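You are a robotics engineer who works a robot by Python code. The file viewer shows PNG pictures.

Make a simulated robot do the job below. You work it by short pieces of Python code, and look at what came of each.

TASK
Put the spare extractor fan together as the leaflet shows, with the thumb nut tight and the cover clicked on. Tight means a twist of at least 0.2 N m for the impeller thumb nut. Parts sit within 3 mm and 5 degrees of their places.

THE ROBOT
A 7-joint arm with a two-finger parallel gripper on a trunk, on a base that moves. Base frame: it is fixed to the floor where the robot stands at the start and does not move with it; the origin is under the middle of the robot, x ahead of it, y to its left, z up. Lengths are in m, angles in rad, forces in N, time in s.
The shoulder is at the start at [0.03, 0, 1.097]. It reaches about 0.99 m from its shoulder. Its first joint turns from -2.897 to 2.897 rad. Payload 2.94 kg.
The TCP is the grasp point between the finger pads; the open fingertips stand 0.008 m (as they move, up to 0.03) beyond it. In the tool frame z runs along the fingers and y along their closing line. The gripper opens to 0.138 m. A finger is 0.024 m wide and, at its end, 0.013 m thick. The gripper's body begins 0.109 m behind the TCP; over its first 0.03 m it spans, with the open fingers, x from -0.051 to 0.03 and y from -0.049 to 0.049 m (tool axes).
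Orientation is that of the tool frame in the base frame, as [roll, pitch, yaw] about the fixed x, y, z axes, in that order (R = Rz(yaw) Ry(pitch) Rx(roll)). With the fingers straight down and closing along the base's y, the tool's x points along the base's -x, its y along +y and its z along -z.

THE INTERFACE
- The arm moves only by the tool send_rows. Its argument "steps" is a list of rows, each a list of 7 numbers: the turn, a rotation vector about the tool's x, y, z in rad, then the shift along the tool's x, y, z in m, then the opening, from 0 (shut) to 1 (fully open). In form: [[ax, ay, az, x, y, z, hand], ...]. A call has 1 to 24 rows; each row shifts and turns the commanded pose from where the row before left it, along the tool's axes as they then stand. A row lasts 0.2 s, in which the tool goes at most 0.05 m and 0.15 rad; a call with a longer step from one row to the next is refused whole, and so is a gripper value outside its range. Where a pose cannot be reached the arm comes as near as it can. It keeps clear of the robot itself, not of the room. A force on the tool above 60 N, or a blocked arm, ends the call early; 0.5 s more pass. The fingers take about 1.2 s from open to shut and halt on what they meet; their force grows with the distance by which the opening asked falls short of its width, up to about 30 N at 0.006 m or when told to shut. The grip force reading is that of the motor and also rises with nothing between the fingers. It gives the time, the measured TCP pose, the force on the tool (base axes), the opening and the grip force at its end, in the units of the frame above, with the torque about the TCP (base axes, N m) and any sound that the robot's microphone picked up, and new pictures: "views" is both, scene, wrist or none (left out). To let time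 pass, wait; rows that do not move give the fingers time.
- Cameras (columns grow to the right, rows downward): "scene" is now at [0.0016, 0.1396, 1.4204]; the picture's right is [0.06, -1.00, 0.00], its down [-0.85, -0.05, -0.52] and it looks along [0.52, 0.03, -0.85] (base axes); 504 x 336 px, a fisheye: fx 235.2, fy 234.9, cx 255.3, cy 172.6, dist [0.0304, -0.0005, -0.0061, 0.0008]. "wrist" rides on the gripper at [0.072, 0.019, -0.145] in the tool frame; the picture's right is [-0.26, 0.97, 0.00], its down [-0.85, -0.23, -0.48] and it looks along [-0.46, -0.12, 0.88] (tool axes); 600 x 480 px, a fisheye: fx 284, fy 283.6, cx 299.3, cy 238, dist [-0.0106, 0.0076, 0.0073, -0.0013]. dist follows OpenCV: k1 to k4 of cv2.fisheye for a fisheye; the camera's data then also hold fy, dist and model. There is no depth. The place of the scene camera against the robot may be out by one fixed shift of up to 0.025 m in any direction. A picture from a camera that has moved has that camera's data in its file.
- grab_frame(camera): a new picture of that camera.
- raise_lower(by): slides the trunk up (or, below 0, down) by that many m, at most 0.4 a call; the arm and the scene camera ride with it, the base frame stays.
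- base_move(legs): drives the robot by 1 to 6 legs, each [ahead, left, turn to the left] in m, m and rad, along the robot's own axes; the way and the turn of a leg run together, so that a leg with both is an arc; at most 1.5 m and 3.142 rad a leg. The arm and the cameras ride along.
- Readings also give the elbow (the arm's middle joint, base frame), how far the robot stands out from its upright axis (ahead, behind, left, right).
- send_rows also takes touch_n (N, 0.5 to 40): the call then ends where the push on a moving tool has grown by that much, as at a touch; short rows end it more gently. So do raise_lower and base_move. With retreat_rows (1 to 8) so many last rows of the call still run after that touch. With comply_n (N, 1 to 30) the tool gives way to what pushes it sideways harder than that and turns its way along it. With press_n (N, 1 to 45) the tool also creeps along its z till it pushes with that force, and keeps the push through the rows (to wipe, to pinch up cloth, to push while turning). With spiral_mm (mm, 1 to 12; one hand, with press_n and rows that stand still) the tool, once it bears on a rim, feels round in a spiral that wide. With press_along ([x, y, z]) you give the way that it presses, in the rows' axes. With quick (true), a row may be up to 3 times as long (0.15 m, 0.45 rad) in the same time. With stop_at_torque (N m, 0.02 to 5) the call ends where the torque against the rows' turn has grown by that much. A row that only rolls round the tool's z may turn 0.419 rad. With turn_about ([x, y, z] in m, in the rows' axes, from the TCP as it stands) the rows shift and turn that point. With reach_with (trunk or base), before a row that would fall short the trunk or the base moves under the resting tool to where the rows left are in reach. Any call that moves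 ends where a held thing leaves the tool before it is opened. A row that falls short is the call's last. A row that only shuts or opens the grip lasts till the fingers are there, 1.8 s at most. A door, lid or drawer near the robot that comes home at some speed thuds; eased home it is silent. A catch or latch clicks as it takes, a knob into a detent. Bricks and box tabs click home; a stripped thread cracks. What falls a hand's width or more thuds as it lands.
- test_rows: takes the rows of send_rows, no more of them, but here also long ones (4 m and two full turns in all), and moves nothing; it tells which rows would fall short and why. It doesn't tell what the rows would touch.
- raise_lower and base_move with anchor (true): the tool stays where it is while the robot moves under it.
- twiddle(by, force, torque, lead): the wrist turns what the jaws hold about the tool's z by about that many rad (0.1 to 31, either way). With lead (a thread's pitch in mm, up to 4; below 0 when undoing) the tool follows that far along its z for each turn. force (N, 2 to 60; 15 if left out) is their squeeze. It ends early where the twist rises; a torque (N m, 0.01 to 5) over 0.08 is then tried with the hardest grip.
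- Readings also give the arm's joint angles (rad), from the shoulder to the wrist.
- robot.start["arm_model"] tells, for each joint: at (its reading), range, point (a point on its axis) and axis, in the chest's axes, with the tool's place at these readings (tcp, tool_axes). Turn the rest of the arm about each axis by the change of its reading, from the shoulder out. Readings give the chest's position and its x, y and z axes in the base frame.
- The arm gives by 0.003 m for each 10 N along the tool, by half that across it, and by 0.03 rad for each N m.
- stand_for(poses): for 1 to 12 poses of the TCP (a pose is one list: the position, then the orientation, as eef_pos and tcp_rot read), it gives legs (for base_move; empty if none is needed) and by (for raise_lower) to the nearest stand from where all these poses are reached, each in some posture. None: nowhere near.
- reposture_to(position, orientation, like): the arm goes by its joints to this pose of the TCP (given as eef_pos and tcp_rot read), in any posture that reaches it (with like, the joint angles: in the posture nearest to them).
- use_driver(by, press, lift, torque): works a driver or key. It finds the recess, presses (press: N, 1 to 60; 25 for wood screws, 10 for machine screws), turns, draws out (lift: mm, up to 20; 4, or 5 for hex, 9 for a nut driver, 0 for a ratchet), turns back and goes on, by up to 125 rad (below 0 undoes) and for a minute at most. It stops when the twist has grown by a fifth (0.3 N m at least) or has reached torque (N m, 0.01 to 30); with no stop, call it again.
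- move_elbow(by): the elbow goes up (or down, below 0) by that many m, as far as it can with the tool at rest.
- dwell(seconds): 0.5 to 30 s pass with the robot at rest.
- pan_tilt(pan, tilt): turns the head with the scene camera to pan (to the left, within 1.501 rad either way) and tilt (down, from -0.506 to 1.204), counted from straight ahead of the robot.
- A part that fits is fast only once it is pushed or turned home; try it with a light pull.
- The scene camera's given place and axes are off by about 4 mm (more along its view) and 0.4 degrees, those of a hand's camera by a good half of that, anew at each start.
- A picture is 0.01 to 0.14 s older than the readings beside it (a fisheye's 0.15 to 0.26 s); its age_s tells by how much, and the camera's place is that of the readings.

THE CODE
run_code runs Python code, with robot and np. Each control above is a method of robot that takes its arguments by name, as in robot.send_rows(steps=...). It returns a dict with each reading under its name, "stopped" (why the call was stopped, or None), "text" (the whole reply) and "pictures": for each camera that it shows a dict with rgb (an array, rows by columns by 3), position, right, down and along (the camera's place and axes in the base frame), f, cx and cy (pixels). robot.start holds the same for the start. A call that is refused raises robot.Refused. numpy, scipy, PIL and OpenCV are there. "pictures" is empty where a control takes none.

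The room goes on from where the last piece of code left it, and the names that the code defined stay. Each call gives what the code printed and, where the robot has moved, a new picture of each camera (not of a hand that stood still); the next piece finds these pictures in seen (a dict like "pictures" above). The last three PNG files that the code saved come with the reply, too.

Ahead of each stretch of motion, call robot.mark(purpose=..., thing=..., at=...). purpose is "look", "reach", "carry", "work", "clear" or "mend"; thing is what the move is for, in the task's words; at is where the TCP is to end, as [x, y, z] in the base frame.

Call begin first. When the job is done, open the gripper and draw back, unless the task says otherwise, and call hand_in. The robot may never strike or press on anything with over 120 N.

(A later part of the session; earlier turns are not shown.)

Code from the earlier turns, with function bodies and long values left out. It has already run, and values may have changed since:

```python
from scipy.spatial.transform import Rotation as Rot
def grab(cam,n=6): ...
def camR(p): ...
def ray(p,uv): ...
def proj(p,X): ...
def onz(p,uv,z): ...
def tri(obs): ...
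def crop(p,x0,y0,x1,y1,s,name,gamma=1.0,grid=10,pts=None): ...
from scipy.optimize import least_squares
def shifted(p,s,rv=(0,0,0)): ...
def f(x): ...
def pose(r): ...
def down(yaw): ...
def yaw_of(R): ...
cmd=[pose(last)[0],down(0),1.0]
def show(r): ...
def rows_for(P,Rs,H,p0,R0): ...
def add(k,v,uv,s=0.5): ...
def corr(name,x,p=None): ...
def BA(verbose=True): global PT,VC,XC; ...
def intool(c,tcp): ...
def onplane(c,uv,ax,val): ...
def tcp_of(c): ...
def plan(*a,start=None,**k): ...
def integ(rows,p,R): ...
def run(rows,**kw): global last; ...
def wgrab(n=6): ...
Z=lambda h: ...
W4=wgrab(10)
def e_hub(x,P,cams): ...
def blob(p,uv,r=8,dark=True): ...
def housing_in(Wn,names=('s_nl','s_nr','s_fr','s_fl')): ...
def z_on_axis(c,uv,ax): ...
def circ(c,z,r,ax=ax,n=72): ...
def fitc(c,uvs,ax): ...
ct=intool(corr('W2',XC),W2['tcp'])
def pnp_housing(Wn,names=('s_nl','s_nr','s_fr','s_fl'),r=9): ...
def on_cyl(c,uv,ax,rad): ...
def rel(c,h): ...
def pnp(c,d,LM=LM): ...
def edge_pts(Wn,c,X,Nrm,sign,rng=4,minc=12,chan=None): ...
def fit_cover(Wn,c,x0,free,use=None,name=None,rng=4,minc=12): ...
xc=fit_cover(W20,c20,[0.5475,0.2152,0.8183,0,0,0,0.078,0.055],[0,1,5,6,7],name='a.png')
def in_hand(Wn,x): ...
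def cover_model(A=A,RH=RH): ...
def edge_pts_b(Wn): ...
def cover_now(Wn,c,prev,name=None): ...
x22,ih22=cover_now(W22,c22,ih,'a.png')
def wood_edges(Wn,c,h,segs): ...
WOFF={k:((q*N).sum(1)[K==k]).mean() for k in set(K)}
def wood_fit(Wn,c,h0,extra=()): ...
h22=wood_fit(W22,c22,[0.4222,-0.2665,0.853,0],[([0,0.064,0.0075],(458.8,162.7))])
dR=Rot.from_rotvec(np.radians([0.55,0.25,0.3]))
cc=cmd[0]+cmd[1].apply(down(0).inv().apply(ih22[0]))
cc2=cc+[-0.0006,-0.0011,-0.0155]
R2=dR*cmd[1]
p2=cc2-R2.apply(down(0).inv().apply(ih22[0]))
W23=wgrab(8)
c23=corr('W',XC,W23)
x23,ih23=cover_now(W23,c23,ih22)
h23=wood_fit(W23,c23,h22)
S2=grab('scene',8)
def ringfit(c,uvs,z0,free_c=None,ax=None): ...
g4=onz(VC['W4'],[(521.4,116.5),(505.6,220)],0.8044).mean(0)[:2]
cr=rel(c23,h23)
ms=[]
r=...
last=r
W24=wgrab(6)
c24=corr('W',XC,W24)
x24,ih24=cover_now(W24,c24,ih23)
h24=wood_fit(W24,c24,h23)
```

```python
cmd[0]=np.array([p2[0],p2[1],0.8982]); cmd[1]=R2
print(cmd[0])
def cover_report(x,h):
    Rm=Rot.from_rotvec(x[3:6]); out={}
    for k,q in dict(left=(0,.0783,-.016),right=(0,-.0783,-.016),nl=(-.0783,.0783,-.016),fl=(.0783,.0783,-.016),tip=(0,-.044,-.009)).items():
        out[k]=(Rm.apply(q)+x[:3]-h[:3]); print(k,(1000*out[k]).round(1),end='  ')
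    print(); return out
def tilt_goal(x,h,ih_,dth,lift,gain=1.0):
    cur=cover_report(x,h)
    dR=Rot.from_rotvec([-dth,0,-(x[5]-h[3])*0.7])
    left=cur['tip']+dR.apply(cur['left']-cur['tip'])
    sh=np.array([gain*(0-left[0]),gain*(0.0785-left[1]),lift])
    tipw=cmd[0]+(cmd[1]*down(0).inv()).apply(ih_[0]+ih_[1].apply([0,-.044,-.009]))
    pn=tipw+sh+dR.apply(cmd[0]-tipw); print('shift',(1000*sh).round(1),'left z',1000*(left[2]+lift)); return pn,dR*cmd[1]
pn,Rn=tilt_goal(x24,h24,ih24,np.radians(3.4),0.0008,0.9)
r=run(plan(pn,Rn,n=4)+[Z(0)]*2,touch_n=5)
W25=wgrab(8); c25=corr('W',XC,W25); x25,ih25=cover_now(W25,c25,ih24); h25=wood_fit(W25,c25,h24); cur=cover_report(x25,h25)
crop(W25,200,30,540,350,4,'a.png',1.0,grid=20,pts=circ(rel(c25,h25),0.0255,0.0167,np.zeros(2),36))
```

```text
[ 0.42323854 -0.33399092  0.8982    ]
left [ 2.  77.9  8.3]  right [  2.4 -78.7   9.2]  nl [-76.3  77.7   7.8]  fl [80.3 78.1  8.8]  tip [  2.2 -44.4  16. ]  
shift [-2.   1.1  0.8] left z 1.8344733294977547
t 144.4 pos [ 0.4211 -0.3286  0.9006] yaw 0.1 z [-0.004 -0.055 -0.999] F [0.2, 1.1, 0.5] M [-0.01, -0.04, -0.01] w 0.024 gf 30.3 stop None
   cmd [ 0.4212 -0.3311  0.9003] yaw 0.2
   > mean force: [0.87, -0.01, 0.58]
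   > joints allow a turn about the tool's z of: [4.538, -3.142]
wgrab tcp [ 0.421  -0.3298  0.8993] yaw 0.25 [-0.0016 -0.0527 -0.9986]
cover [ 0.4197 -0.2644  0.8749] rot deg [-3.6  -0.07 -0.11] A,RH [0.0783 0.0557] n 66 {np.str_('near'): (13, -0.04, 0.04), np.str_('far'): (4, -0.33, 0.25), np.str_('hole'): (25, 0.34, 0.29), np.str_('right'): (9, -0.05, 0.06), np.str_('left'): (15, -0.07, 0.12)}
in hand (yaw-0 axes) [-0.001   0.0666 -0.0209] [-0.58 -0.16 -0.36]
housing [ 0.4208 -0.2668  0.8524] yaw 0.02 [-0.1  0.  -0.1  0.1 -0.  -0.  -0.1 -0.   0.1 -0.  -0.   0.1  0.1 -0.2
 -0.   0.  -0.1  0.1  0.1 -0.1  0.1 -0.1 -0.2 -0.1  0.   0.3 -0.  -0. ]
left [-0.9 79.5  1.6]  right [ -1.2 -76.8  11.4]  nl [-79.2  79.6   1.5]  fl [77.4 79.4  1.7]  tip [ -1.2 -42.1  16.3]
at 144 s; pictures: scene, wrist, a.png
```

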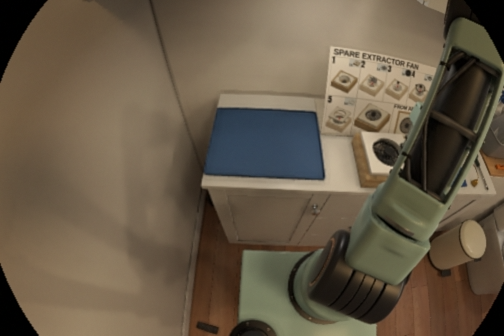

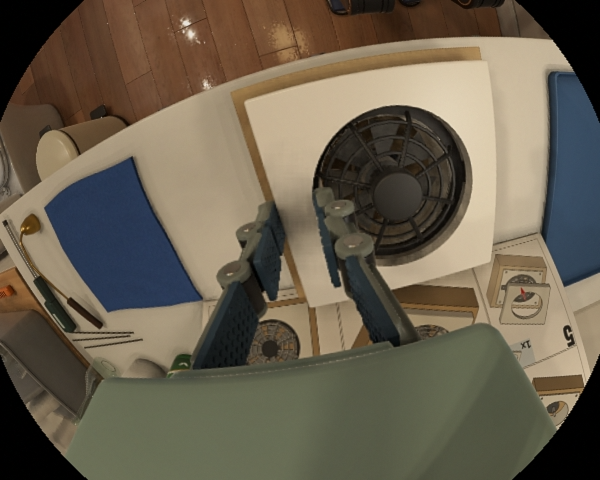

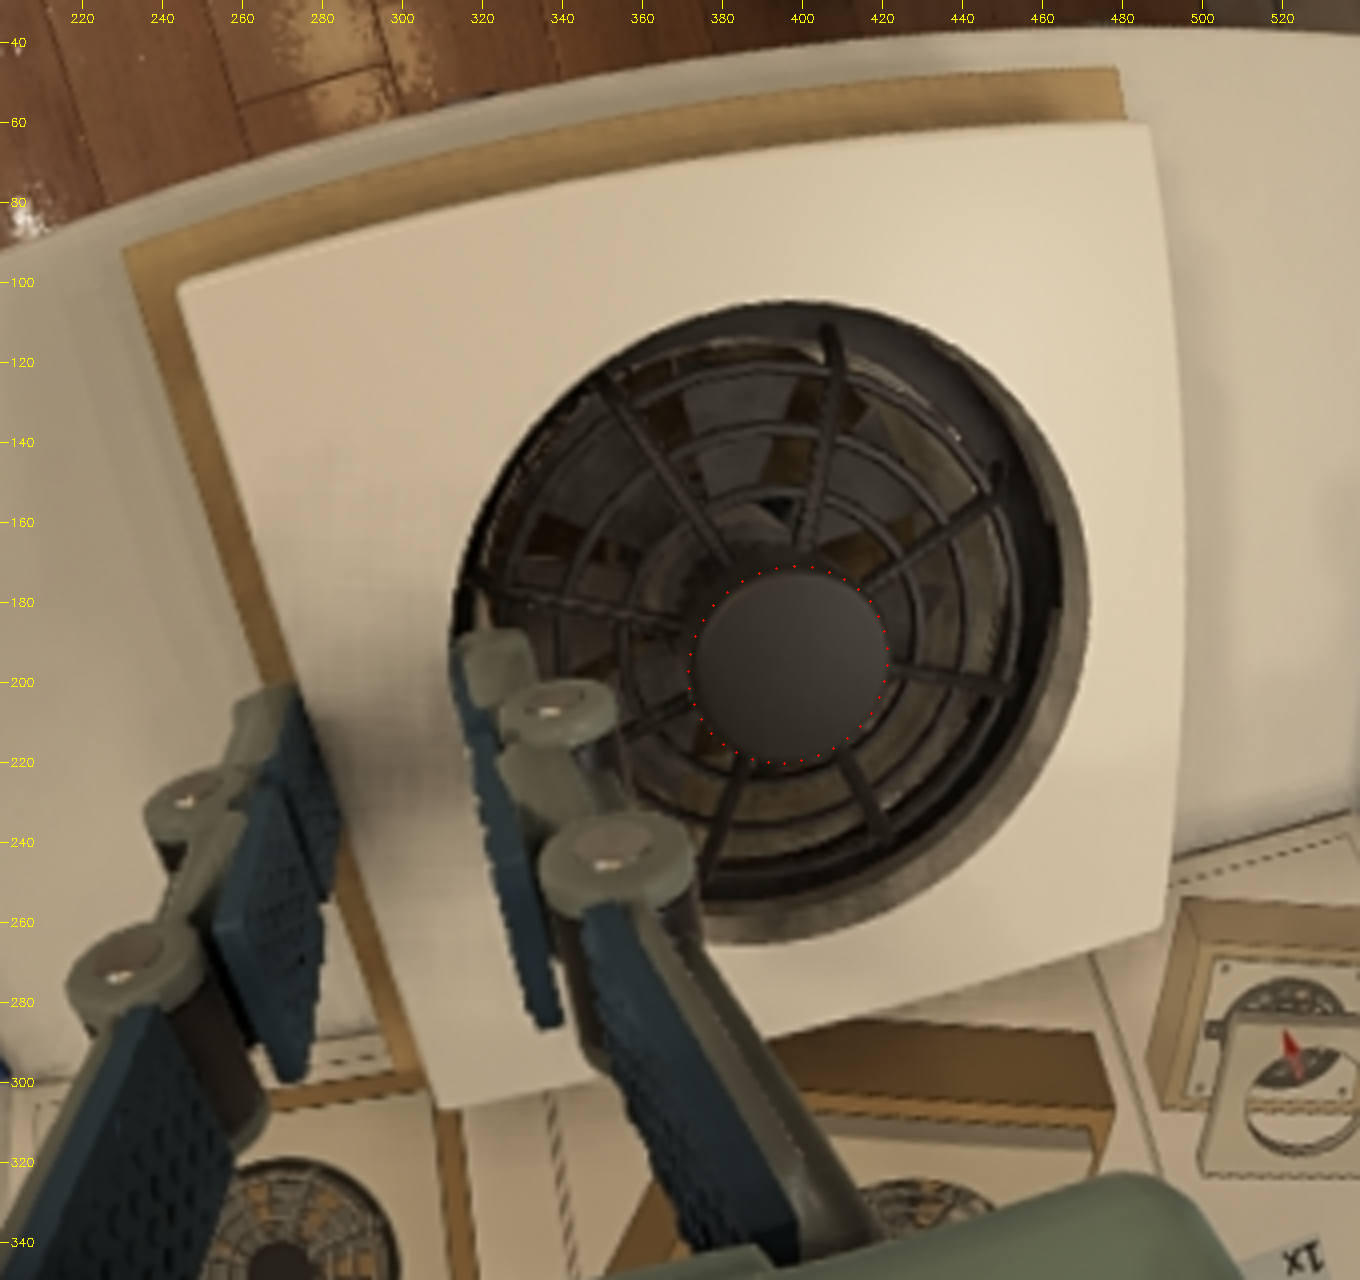

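```python
pn,Rn=tilt_goal(x25,h25,ih25,np.radians(2.2),0.0004,0.7)
r=run(plan(pn,Rn,n=5)+[Z(0)]*2,touch_n=4)
W26=wgrab(8); c26=corr('W',XC,W26); x26,ih26=cover_now(W26,c26,ih25); h26=wood_fit(W26,c26,h25); cur=cover_report(x26,h26)
crop(W26,200,30,540,350,4,'a.png',1.0,grid=20,pts=circ(rel(c26,h26),0.0255,0.0167,np.zeros(2),36))
```

```text
left [-0.9 79.5  1.6]  right [ -1.2 -76.8  11.4]  nl [-79.2  79.6   1.5]  fl [77.4 79.4  1.7]  tip [ -1.2 -42.1  16.3]  
shift [ 0.8 -0.2  0.4] left z -2.6787997581942435
t 146.1 pos [ 0.4225 -0.3289  0.9005] yaw 0.3 z [-0.004 -0.086 -0.996] F [-0.6, 0.5, 0.4] M [0.01, 0.03, 0.07] w 0.024 gf 29.3 stop None
   cmd [ 0.422  -0.3301  0.9015] yaw 0.3
   > mean force: [-0.5, 0.28, 0.69]
   > joints allow a turn about the tool's z of: [4.538, -3.142]
wgrab tcp [ 0.4235 -0.3292  0.9021] yaw 0.36 [-0.0034 -0.086  -0.9963]
cover [ 0.4221 -0.2646  0.8756] rot deg [-5.51  0.06 -0.  ] A,RH [0.0783 0.0557] n 66 {np.str_('near'): (13, -0.03, 0.04), np.str_('far'): (4, -0.29, 0.18), np.str_('hole'): (25, 0.33, 0.3), np.str_('right'): (9, -0.05, 0.05), np.str_('left'): (15, -0.07, 0.1)}
in hand (yaw-0 axes) [-0.001   0.0666 -0.0209] [-0.57 -0.13 -0.36]
housing [ 0.4215 -0.2673  0.8541] yaw -0.06 [ 0.1 -0.2  0.  -0.2  0.  -0.   0.1  0.   0.   0.1  0.1 -0.  -0.1 -0.
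 -0.1  0.1 -0.  -0.  -0.   0.1  0.1 -0.  -0.1 -0.1 -0.1  0.2 -0.  -0. ]
left [ 0.5 79.  -2. ]  right [  0.5 -76.8  13. ]  nl [-77.8  79.   -1.9]  fl [78.8 79.  -2.1]  tip [  0.6 -42.   16.7]
at 146 s; pictures: scene, wrist, a.png
```

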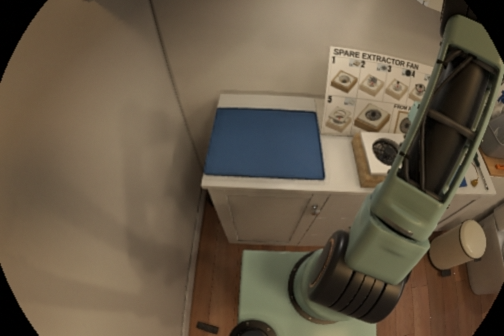

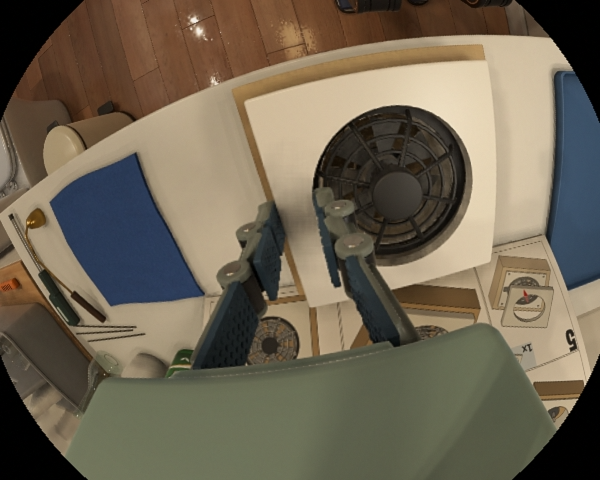

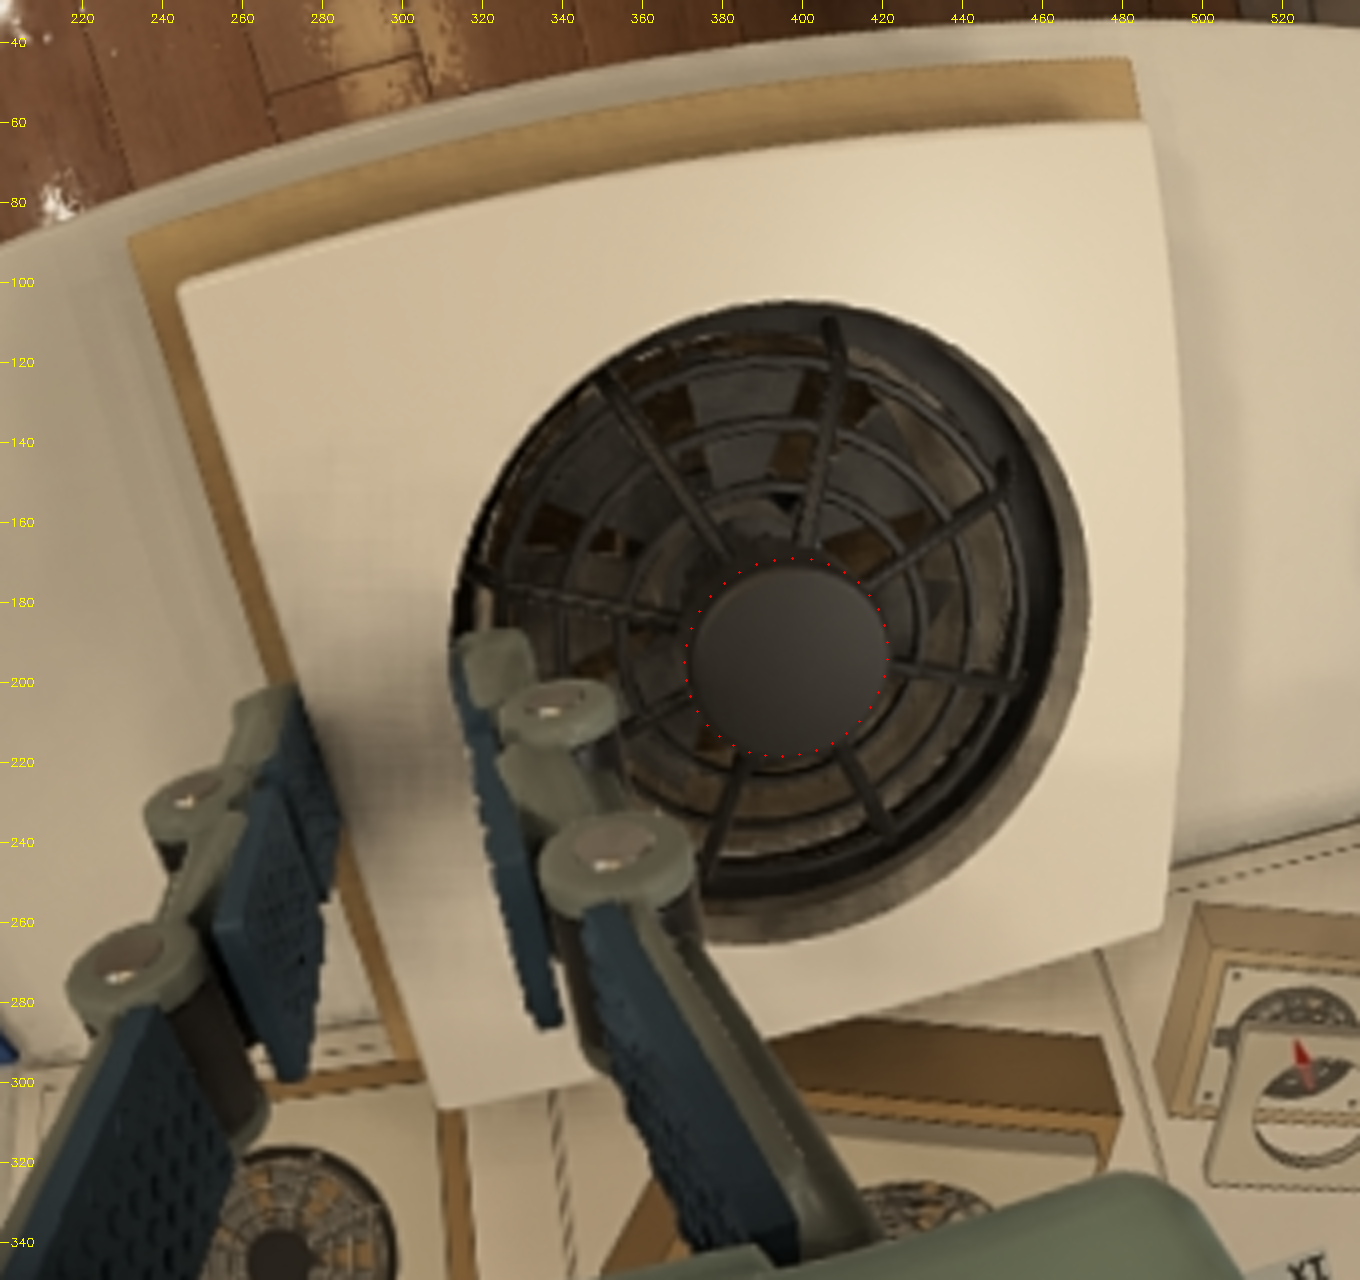

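```python
robot.mark(purpose='clear',thing='cover',at=[0.422,-0.33,0.915])
h1,h2=0.0255/0.138,0.031/0.138
rows=[Z(h1),Z(h1),Z(h2)]+rows_for([cmd[0]+[0,0,0.006],cmd[0]+[0,0,0.012],cmd[0]+[0,0,0.012]],[cmd[1]]*3,[h2]*3,cmd[0],cmd[1])
r=run(rows)
W27=wgrab(8); c27=corr('W',XC,W27)
x27=fit_cover(edge_pts_b(W27),c27,np.r_[0.4218,-0.2667,0.866,0,0,0,xc[6:]],[0,1,2,3,4,5],minc=4,rng=6,name='b.png'); h27=wood_fit(W27,c27,h26); cur=cover_report(x27,h27)
crop(W27,200,30,540,350,4,'a.png',1.0,grid=20,pts=circ(rel(c27,h27),0.0255,0.0167,np.zeros(2),36))
```

```text
t 147.5 pos [ 0.4225 -0.3284  0.9119] yaw 0.4 z [-0.004 -0.094 -0.996] F [0.4, 0.2, 0.0] M [-0.01, 0.04, 0.04] w 0.0307 gf 0.0 stop None
   cmd [ 0.422  -0.3301  0.9135] yaw 0.3
   > joints allow a turn about the tool's z of: [4.538, -3.142]
wgrab tcp [ 0.4237 -0.3285  0.9132] yaw 0.39 [-0.0026 -0.0949 -0.9955]
cover [ 0.4213 -0.2676  0.8673] rot deg [-0.44 -0.09 -0.32] A,RH [0.0783 0.0557] n 66 {np.str_('near'): (13, -0.02, 0.05), np.str_('far'): (4, -0.25, 0.05), np.str_('hole'): (25, 0.27, 0.26), np.str_('right'): (9, -0.05, 0.06), np.str_('left'): (15, -0.06, 0.09)}
housing [ 0.4219 -0.2675  0.8538] yaw -0.11 [-0.1  0.   0.1 -0.  -0.  -0.  -0.   0.1 -0.1 -0.  -0.   0.2  0.   0.
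 -0.1 -0.   0.1  0.1  0.  -0.1 -0.  -0.2  0.  -0.  -0.1  0.3 -0.  -0. ]
left [-0.1 78.1 -3. ]  right [ -1.  -78.5  -1.8]  nl [-78.4  78.5  -3.2]  fl [78.2 77.6 -2.9]  tip [ -0.8 -44.2   4.9]
at 148 s; pictures: scene, wrist, b.png, a.png
```

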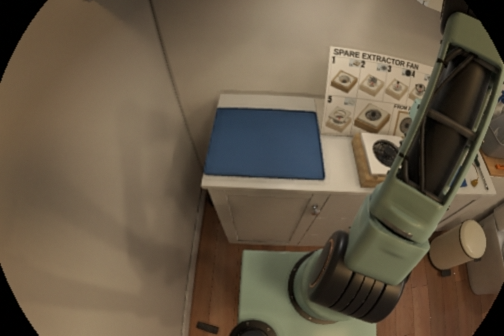

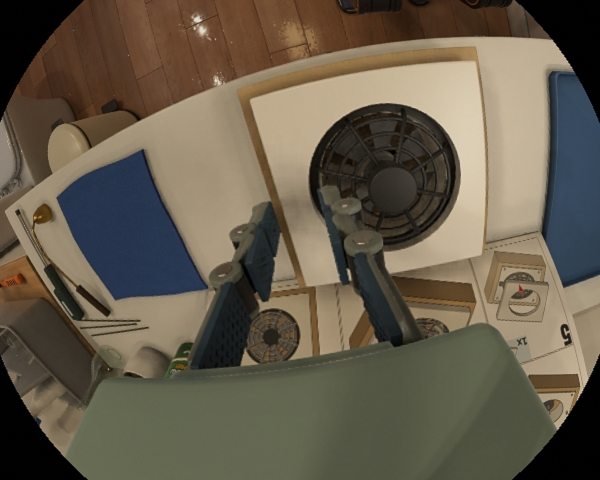

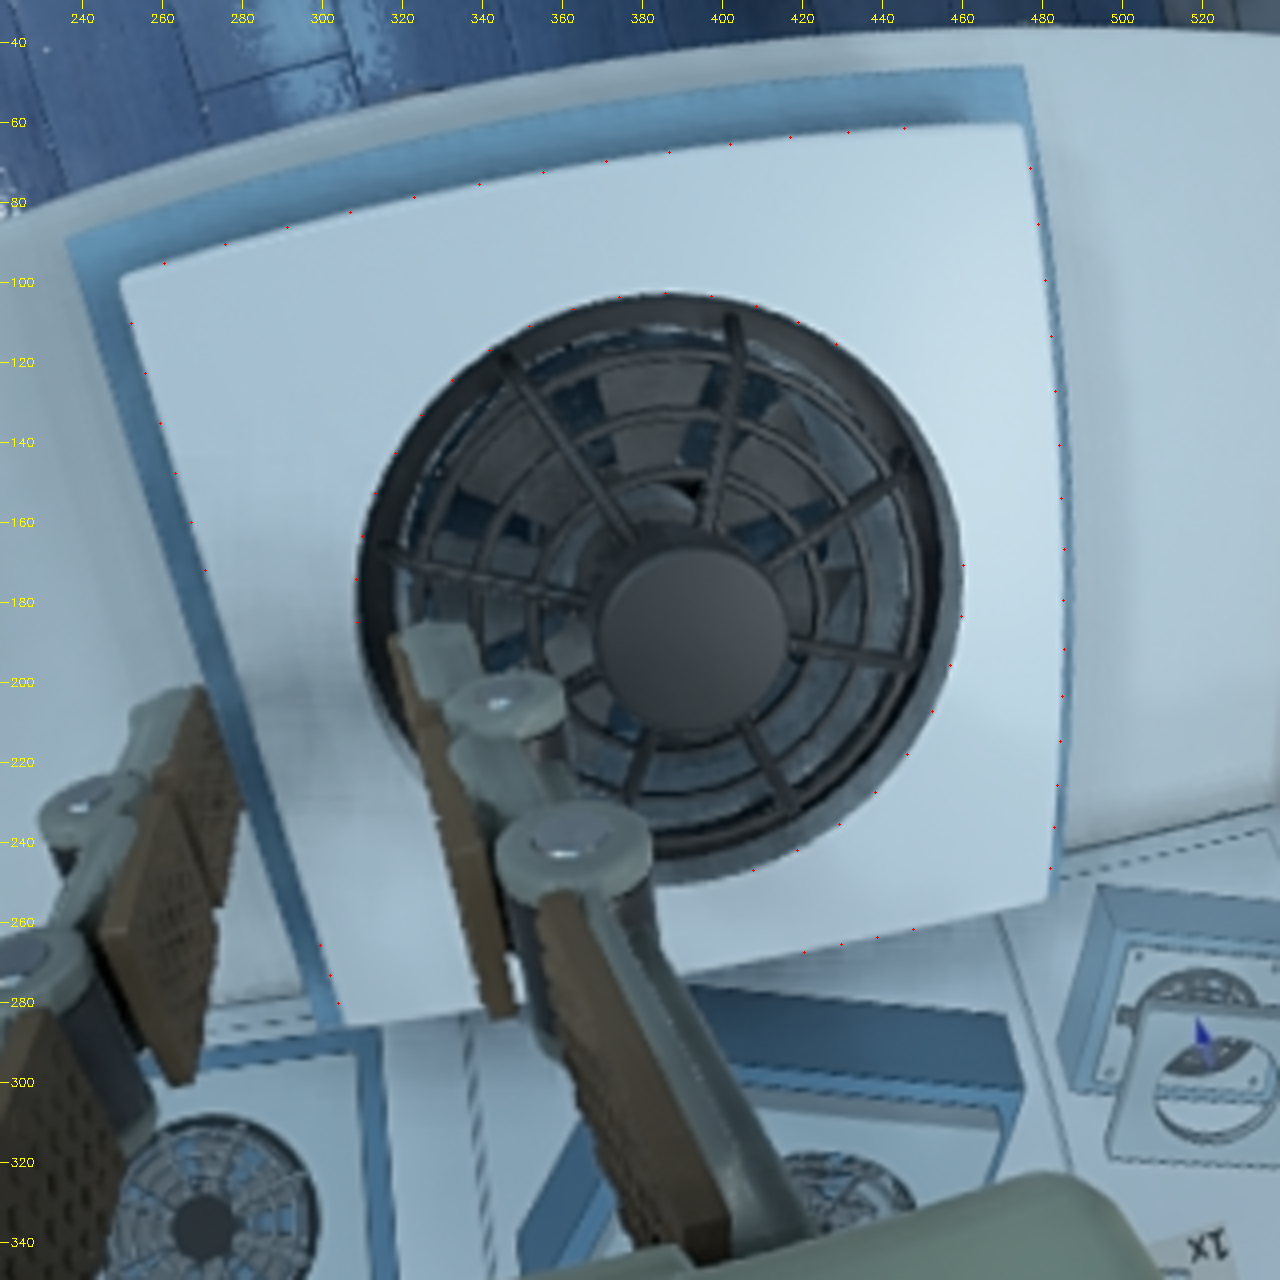

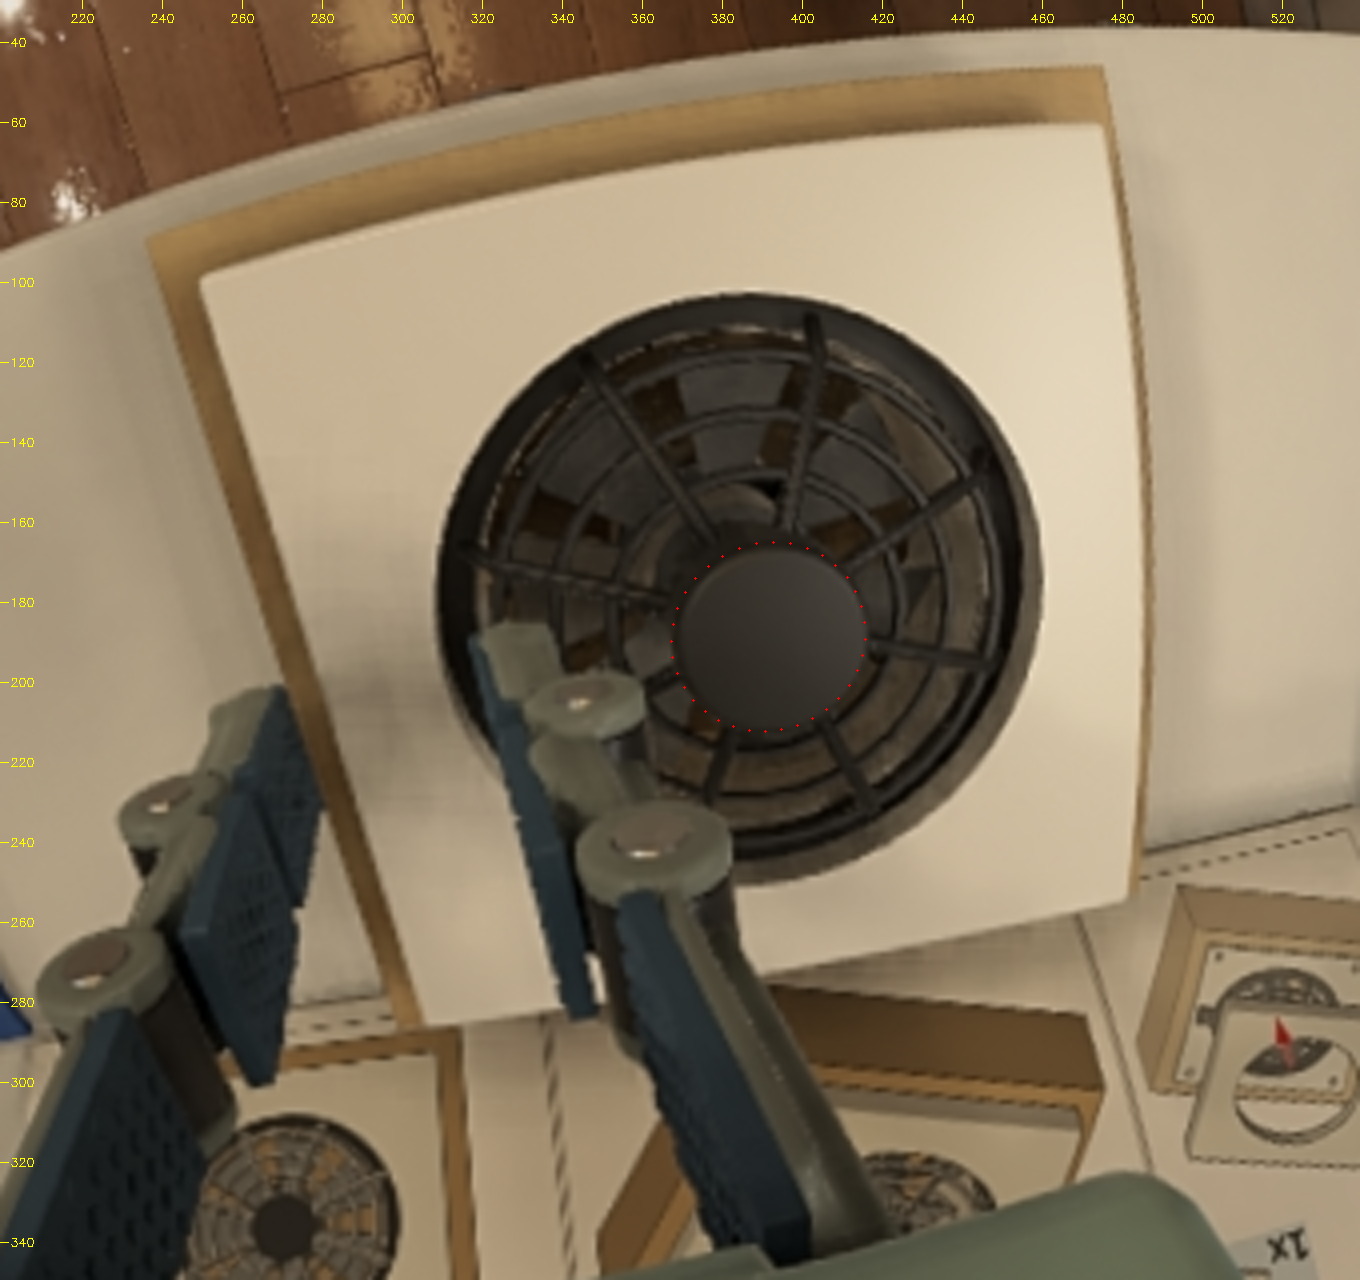

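```python
print('open tips',onplane(ct,[(190,235.7),(412,178)],0,0.012))
hp=0.117/0.138
robot.mark(purpose='reach',thing='cover',at=[0.4218,-0.2667,0.885])
rows=plan([0.4214,-0.2668,0.896],down(0),hp,via=[[0.422,-0.315,0.93],[0.4214,-0.2668,0.935]],n=8,hspan=(0.05,0.85),rspan=(0,0.7))
p,R=cmd[0],cmd[1]
for w_ in rows:
    p,R=integ([w_],p,R); w=w_[6]*0.138; print((p+R.apply([0,w/2,0.03])).round(4),round(w,3))
r=run(rows+[Z(hp)])
W28=wgrab(6); c28=corr('W',XC,W28)
crop(W28,130,50,470,350,4,'a.png',0.9,grid=20)
```

```text
open tips [[ 0.012      -0.06787506  0.00640508]
 [ 0.012       0.07297     0.00911547]]
[ 0.4218 -0.3125  0.8858] 0.032
[ 0.4217 -0.2961  0.8906] 0.046
[ 0.4217 -0.2744  0.894 ] 0.063
[ 0.4216 -0.2522  0.8944] 0.079
[ 0.4215 -0.2309  0.8907] 0.096
[ 0.4214 -0.2136  0.8813] 0.113
[ 0.4214 -0.2086  0.8713] 0.117
[ 0.4214 -0.2083  0.866 ] 0.117
t 149.5 pos [ 0.4218 -0.2648  0.893 ] yaw 0.1 z [ 0.005 -0.005 -1.   ] F [-0.8, -0.3, 0.3] M [-0.01, 0.0, 0.01] w 0.117 gf 0.1 stop None
   cmd [ 0.4214 -0.2668  0.896 ] yaw -0.0
   > joints allow a turn about the tool's z of: [4.363, -3.316]
wgrab tcp [ 0.4225 -0.2653  0.8941] yaw 0.16 [ 0.0072 -0.0052 -1.    ]
at 150 s; pictures: scene, wrist, a.png
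```

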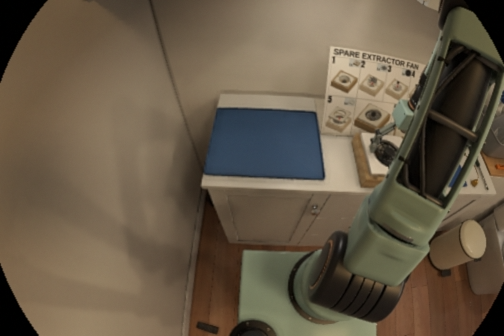

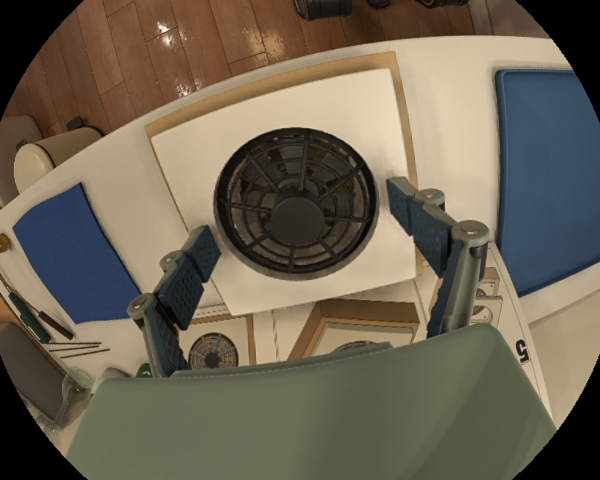

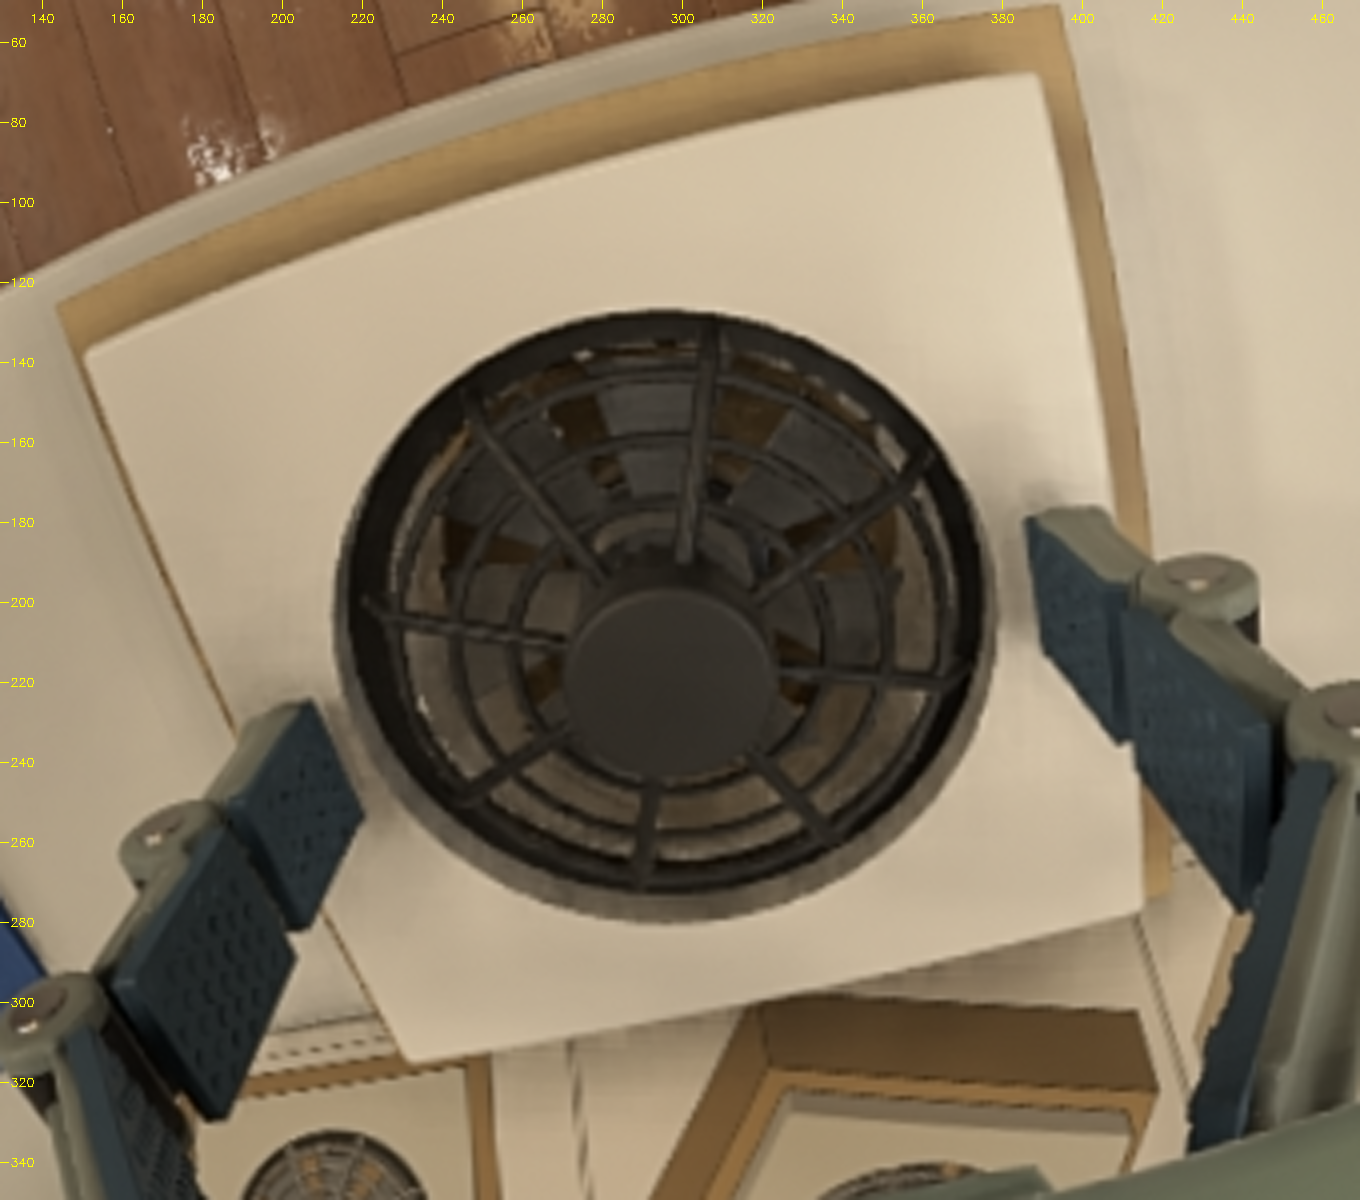

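```python
robot.mark(purpose='work',thing='cover',at=[0.4218,-0.2667,0.88])
r=run([Z(hp)]*10,press_n=25)
print(r['text'])
W29=wgrab(6); c29=corr('W',XC,W29)
crop(W29,130,50,470,350,4,'a.png',0.9,grid=20)
```

```text
t 151.7 pos [ 0.4219 -0.2638  0.8861] yaw 0.0 z [ 0.006  0.002 -1.   ] F [-3.2, 1.7, 24.8] M [0.21, 0.14, 0.02] w 0.1201 gf 13.3 stop None
   cmd [ 0.4219 -0.2638  0.8861] yaw 0.0
   > mean force: [-2.42, 1.18, 18.71]
   > joints allow a turn about the tool's z of: [4.538, -3.316]
   > heard: snap
clock: 151.7
eef_pos: [0.4219, -0.2638, 0.8861]
tcp_rot: [3.14, 0.006, -3.141]
wrist_force: [-3.2, 1.7, 24.8]
mean force: [-2.42, 1.18, 18.71]
moment: [0.21, 0.14, 0.02]
gripper_width: 0.1201
grip_force: 13.3
joint angles: [0.389, 0.543, -0.258, 1.864, 0.199, 0.759, -0.757]
elbow: [0.224, -0.0885, 1.3893]
joints allow a turn about the tool's z of: [4.538, -3.316]
trunk travel left (down, up): [-0.317, 0.137]
robot x, y, heading: [-0.0017, -0.0007, -0.002]
stands out: [0.475, 0.283, 0.283, 0.349]
chest position: [-0.0012, 0.0005, 1.0979]
chest axes: [[1.0, 0.0, 0.0021], [0.0, 1.0, -0.0012], [-0.0021, 0.0012, 1.0]]
head pan, tilt: [0.056, 1.025]
heard: snap
wgrab tcp [ 0.4239 -0.2649  0.8876] yaw 0.05 [ 6.7e-03  1.0e-04 -1.0e+00]
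at 152 s; pictures: scene, wrist, a.png
```

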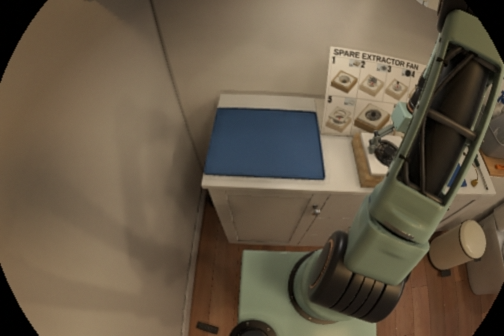

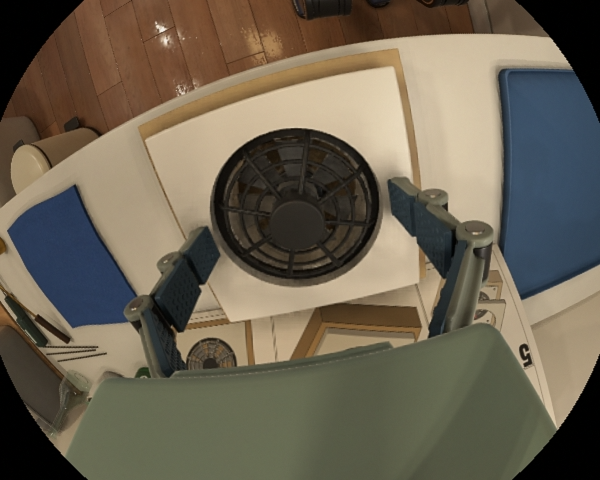

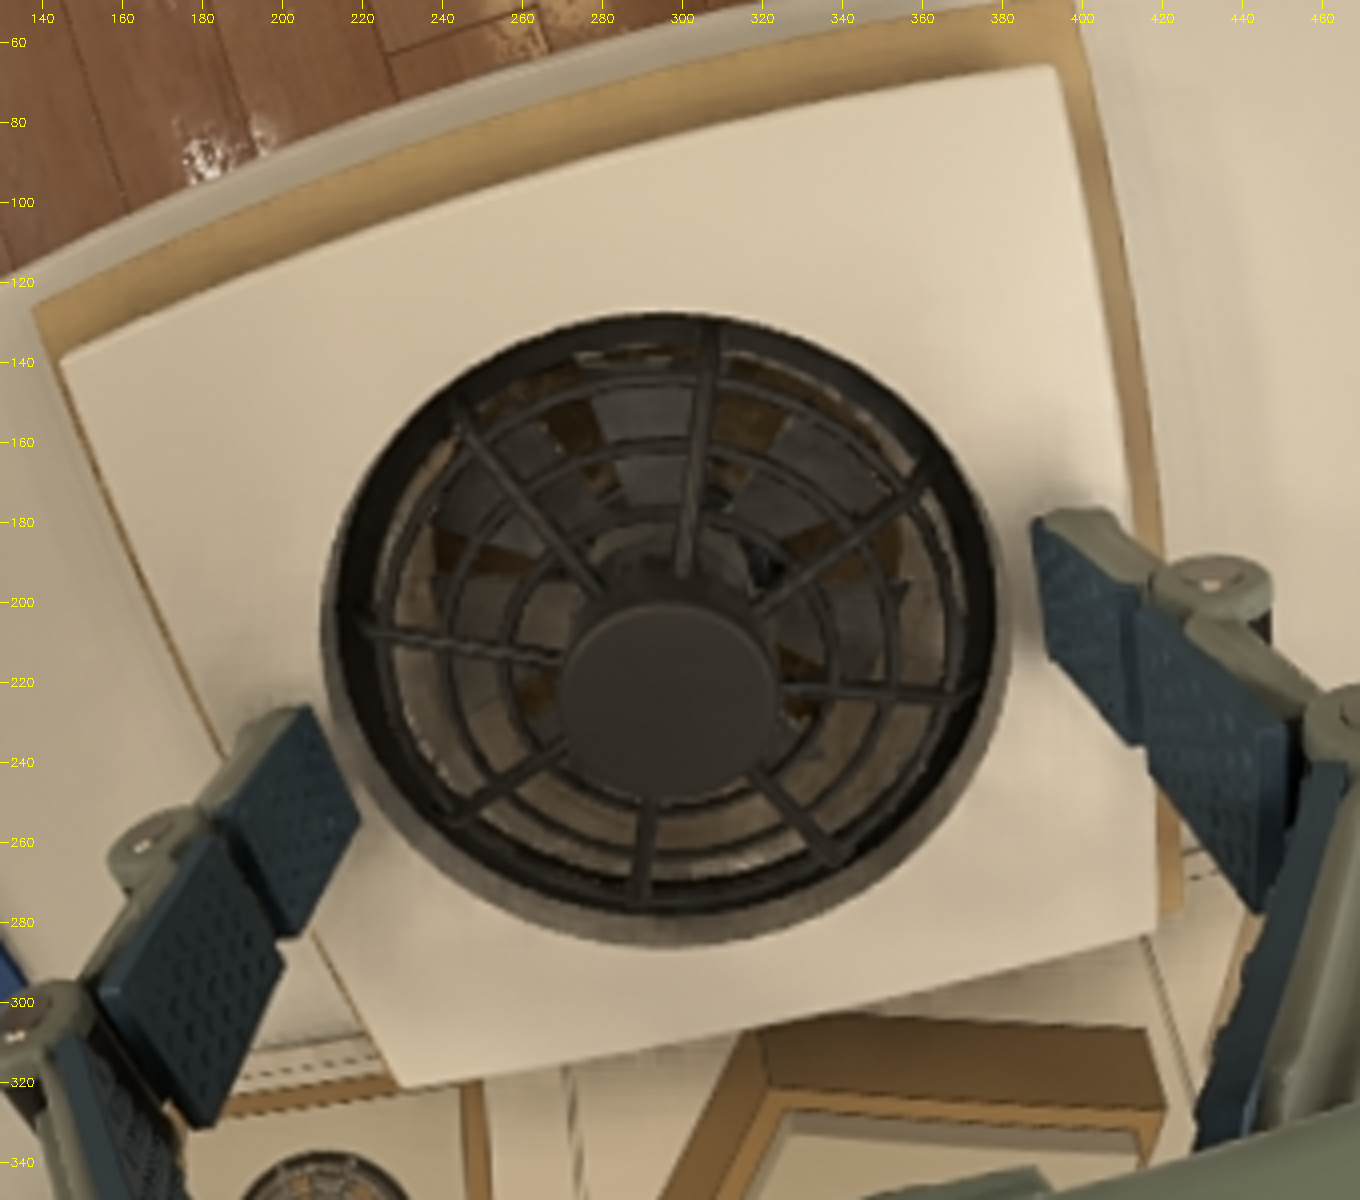

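```python
def cover_model(A=A,RH=RH):
    X=[];N=[];K=[]
    for t in np.linspace(-0.07,0.07,15): X.append([-A,t,0]);N.append([-1,0,0]);K.append('near')
    for t in np.r_[np.linspace(-0.07,-0.02,6),0.065,0.072]: X.append([t,A,0]);N.append([0,1,0]);K.append('left')
    for t in np.linspace(-0.06,0.06,13): X.append([A,t,0]);N.append([1,0,0]);K.append('far')
    for t in np.r_[np.linspace(-0.07,-0.02,6)]: X.append([t,-A,0]);N.append([0,-1,0]);K.append('right')
    for a in np.radians(np.r_[np.arange(-50,51,10),np.arange(130,231,10)]): X.append([RH*np.cos(a),RH*np.sin(a),0]);N.append([-np.cos(a),-np.sin(a),0]);K.append('hole')
    return np.array(X,float),np.array(N,float),np.array(K)
def wood_fit2(Wn,c,h0):
    h=np.array(h0)
    for it in range(2):
        uv,N,K=wood_edges(Wn,c,h,dict(near=np.linspace(-.08,.08,15),right=[-.087,-.083,-.079],left=np.r_[np.linspace(-.085,-.02,8),0.075,0.082]))
        o=least_squares(lambda x:1000*((onz(rel(c,x),uv,-0.004)*N).sum(1)-np.array([WOFF[k] for k in K])),h,x_scale=0.001,loss='soft_l1',f_scale=0.2); h=o.x
    print('housing',h[:3].round(4),'yaw %.2f'%np.degrees(h[3]),np.round(o.fun,1)); return h
def check(Wn,c,name=None):
    h=wood_fit2(Wn,c,h27)
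    x=fit_cover(edge_pts_b(Wn),c,np.r_[h[:3]+[0,0,0.0125],0,0,0,0.0783,0.056],[0,1,2,3,4,5],minc=4,rng=4,name=name)
    print('cover - housing',(1000*(x[:3]-h[:3])).round(1),'yaw',np.degrees(x[5]-h[3]).round(2)); cover_report(x,h); return x,h
check(W28,c28); check(W29,c29)
crop(W28,240,230,370,295,10,'a.png',0.6); crop(W29,240,235,370,300,10,'b.png',0.6)
S3=grab('scene',8); crop(S3,345,115,425,195,14,'c.png',0.9,grid=5)
```

```text
housing [ 0.4216 -0.267   0.8526] yaw 0.05 [-0.1  0.   0.  -0.   0.   0.1  0.1 -0.1  0.1 -0.1  0.1 -0.   0.  -0.1
 -0.2  0.  -0.  -0.  -0.1 -0.   0.   0.  -0.1 -0.   0.1 -0.1  0.1  0.1]
cover [ 0.4212 -0.2673  0.8659] rot deg [ 0.07 -0.01 -0.19] A,RH [0.0783 0.056 ] n 64 {np.str_('near'): (15, 0.16, 0.03), np.str_('far'): (13, -0.14, 0.19), np.str_('hole'): (22, 0.1, 0.33), np.str_('right'): (6, -0.13, 0.07), np.str_('left'): (8, -0.08, 0.06)}
cover - housing [-0.4 -0.2 13.4] yaw -0.24
left [-0.2 78.1 -2.5]  right [ -0.7 -78.5  -2.7]  nl [-78.5  78.3  -2.5]  fl [78.1 77.8 -2.5]  tip [ -0.6 -44.2   4.3]  
housing [ 0.4222 -0.2666  0.8539] yaw -0.06 [-0.1  0.1  0.1  0.   0.  -0.   0.   0.  -0.   0.1 -0.1  0.   0.  -0.2
 -0.1  0.  -0.  -0.   0.   0.1 -0.  -0.2 -0.   0.1 -0.2 -0.   0.2  0. ]
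cover [ 0.4222 -0.2665  0.8672] rot deg [ 0.16 -0.02 -0.26] A,RH [0.0783 0.056 ] n 64 {np.str_('near'): (15, 0.16, 0.07), np.str_('far'): (13, -0.12, 0.1), np.str_('hole'): (22, 0.09, 0.29), np.str_('right'): (6, -0.1, 0.06), np.str_('left'): (8, -0.08, 0.12)}
cover - housing [-0.   0.1 13.4] yaw -0.2
left [ 0.3 78.4 -2.4]  right [ -0.4 -78.2  -2.9]  nl [-78.   78.8  -2.4]  fl [78.6 78.1 -2.4]  tip [ -0.2 -43.9   4.2]
at 152 s; pictures: a.png, b.png, c.png
```

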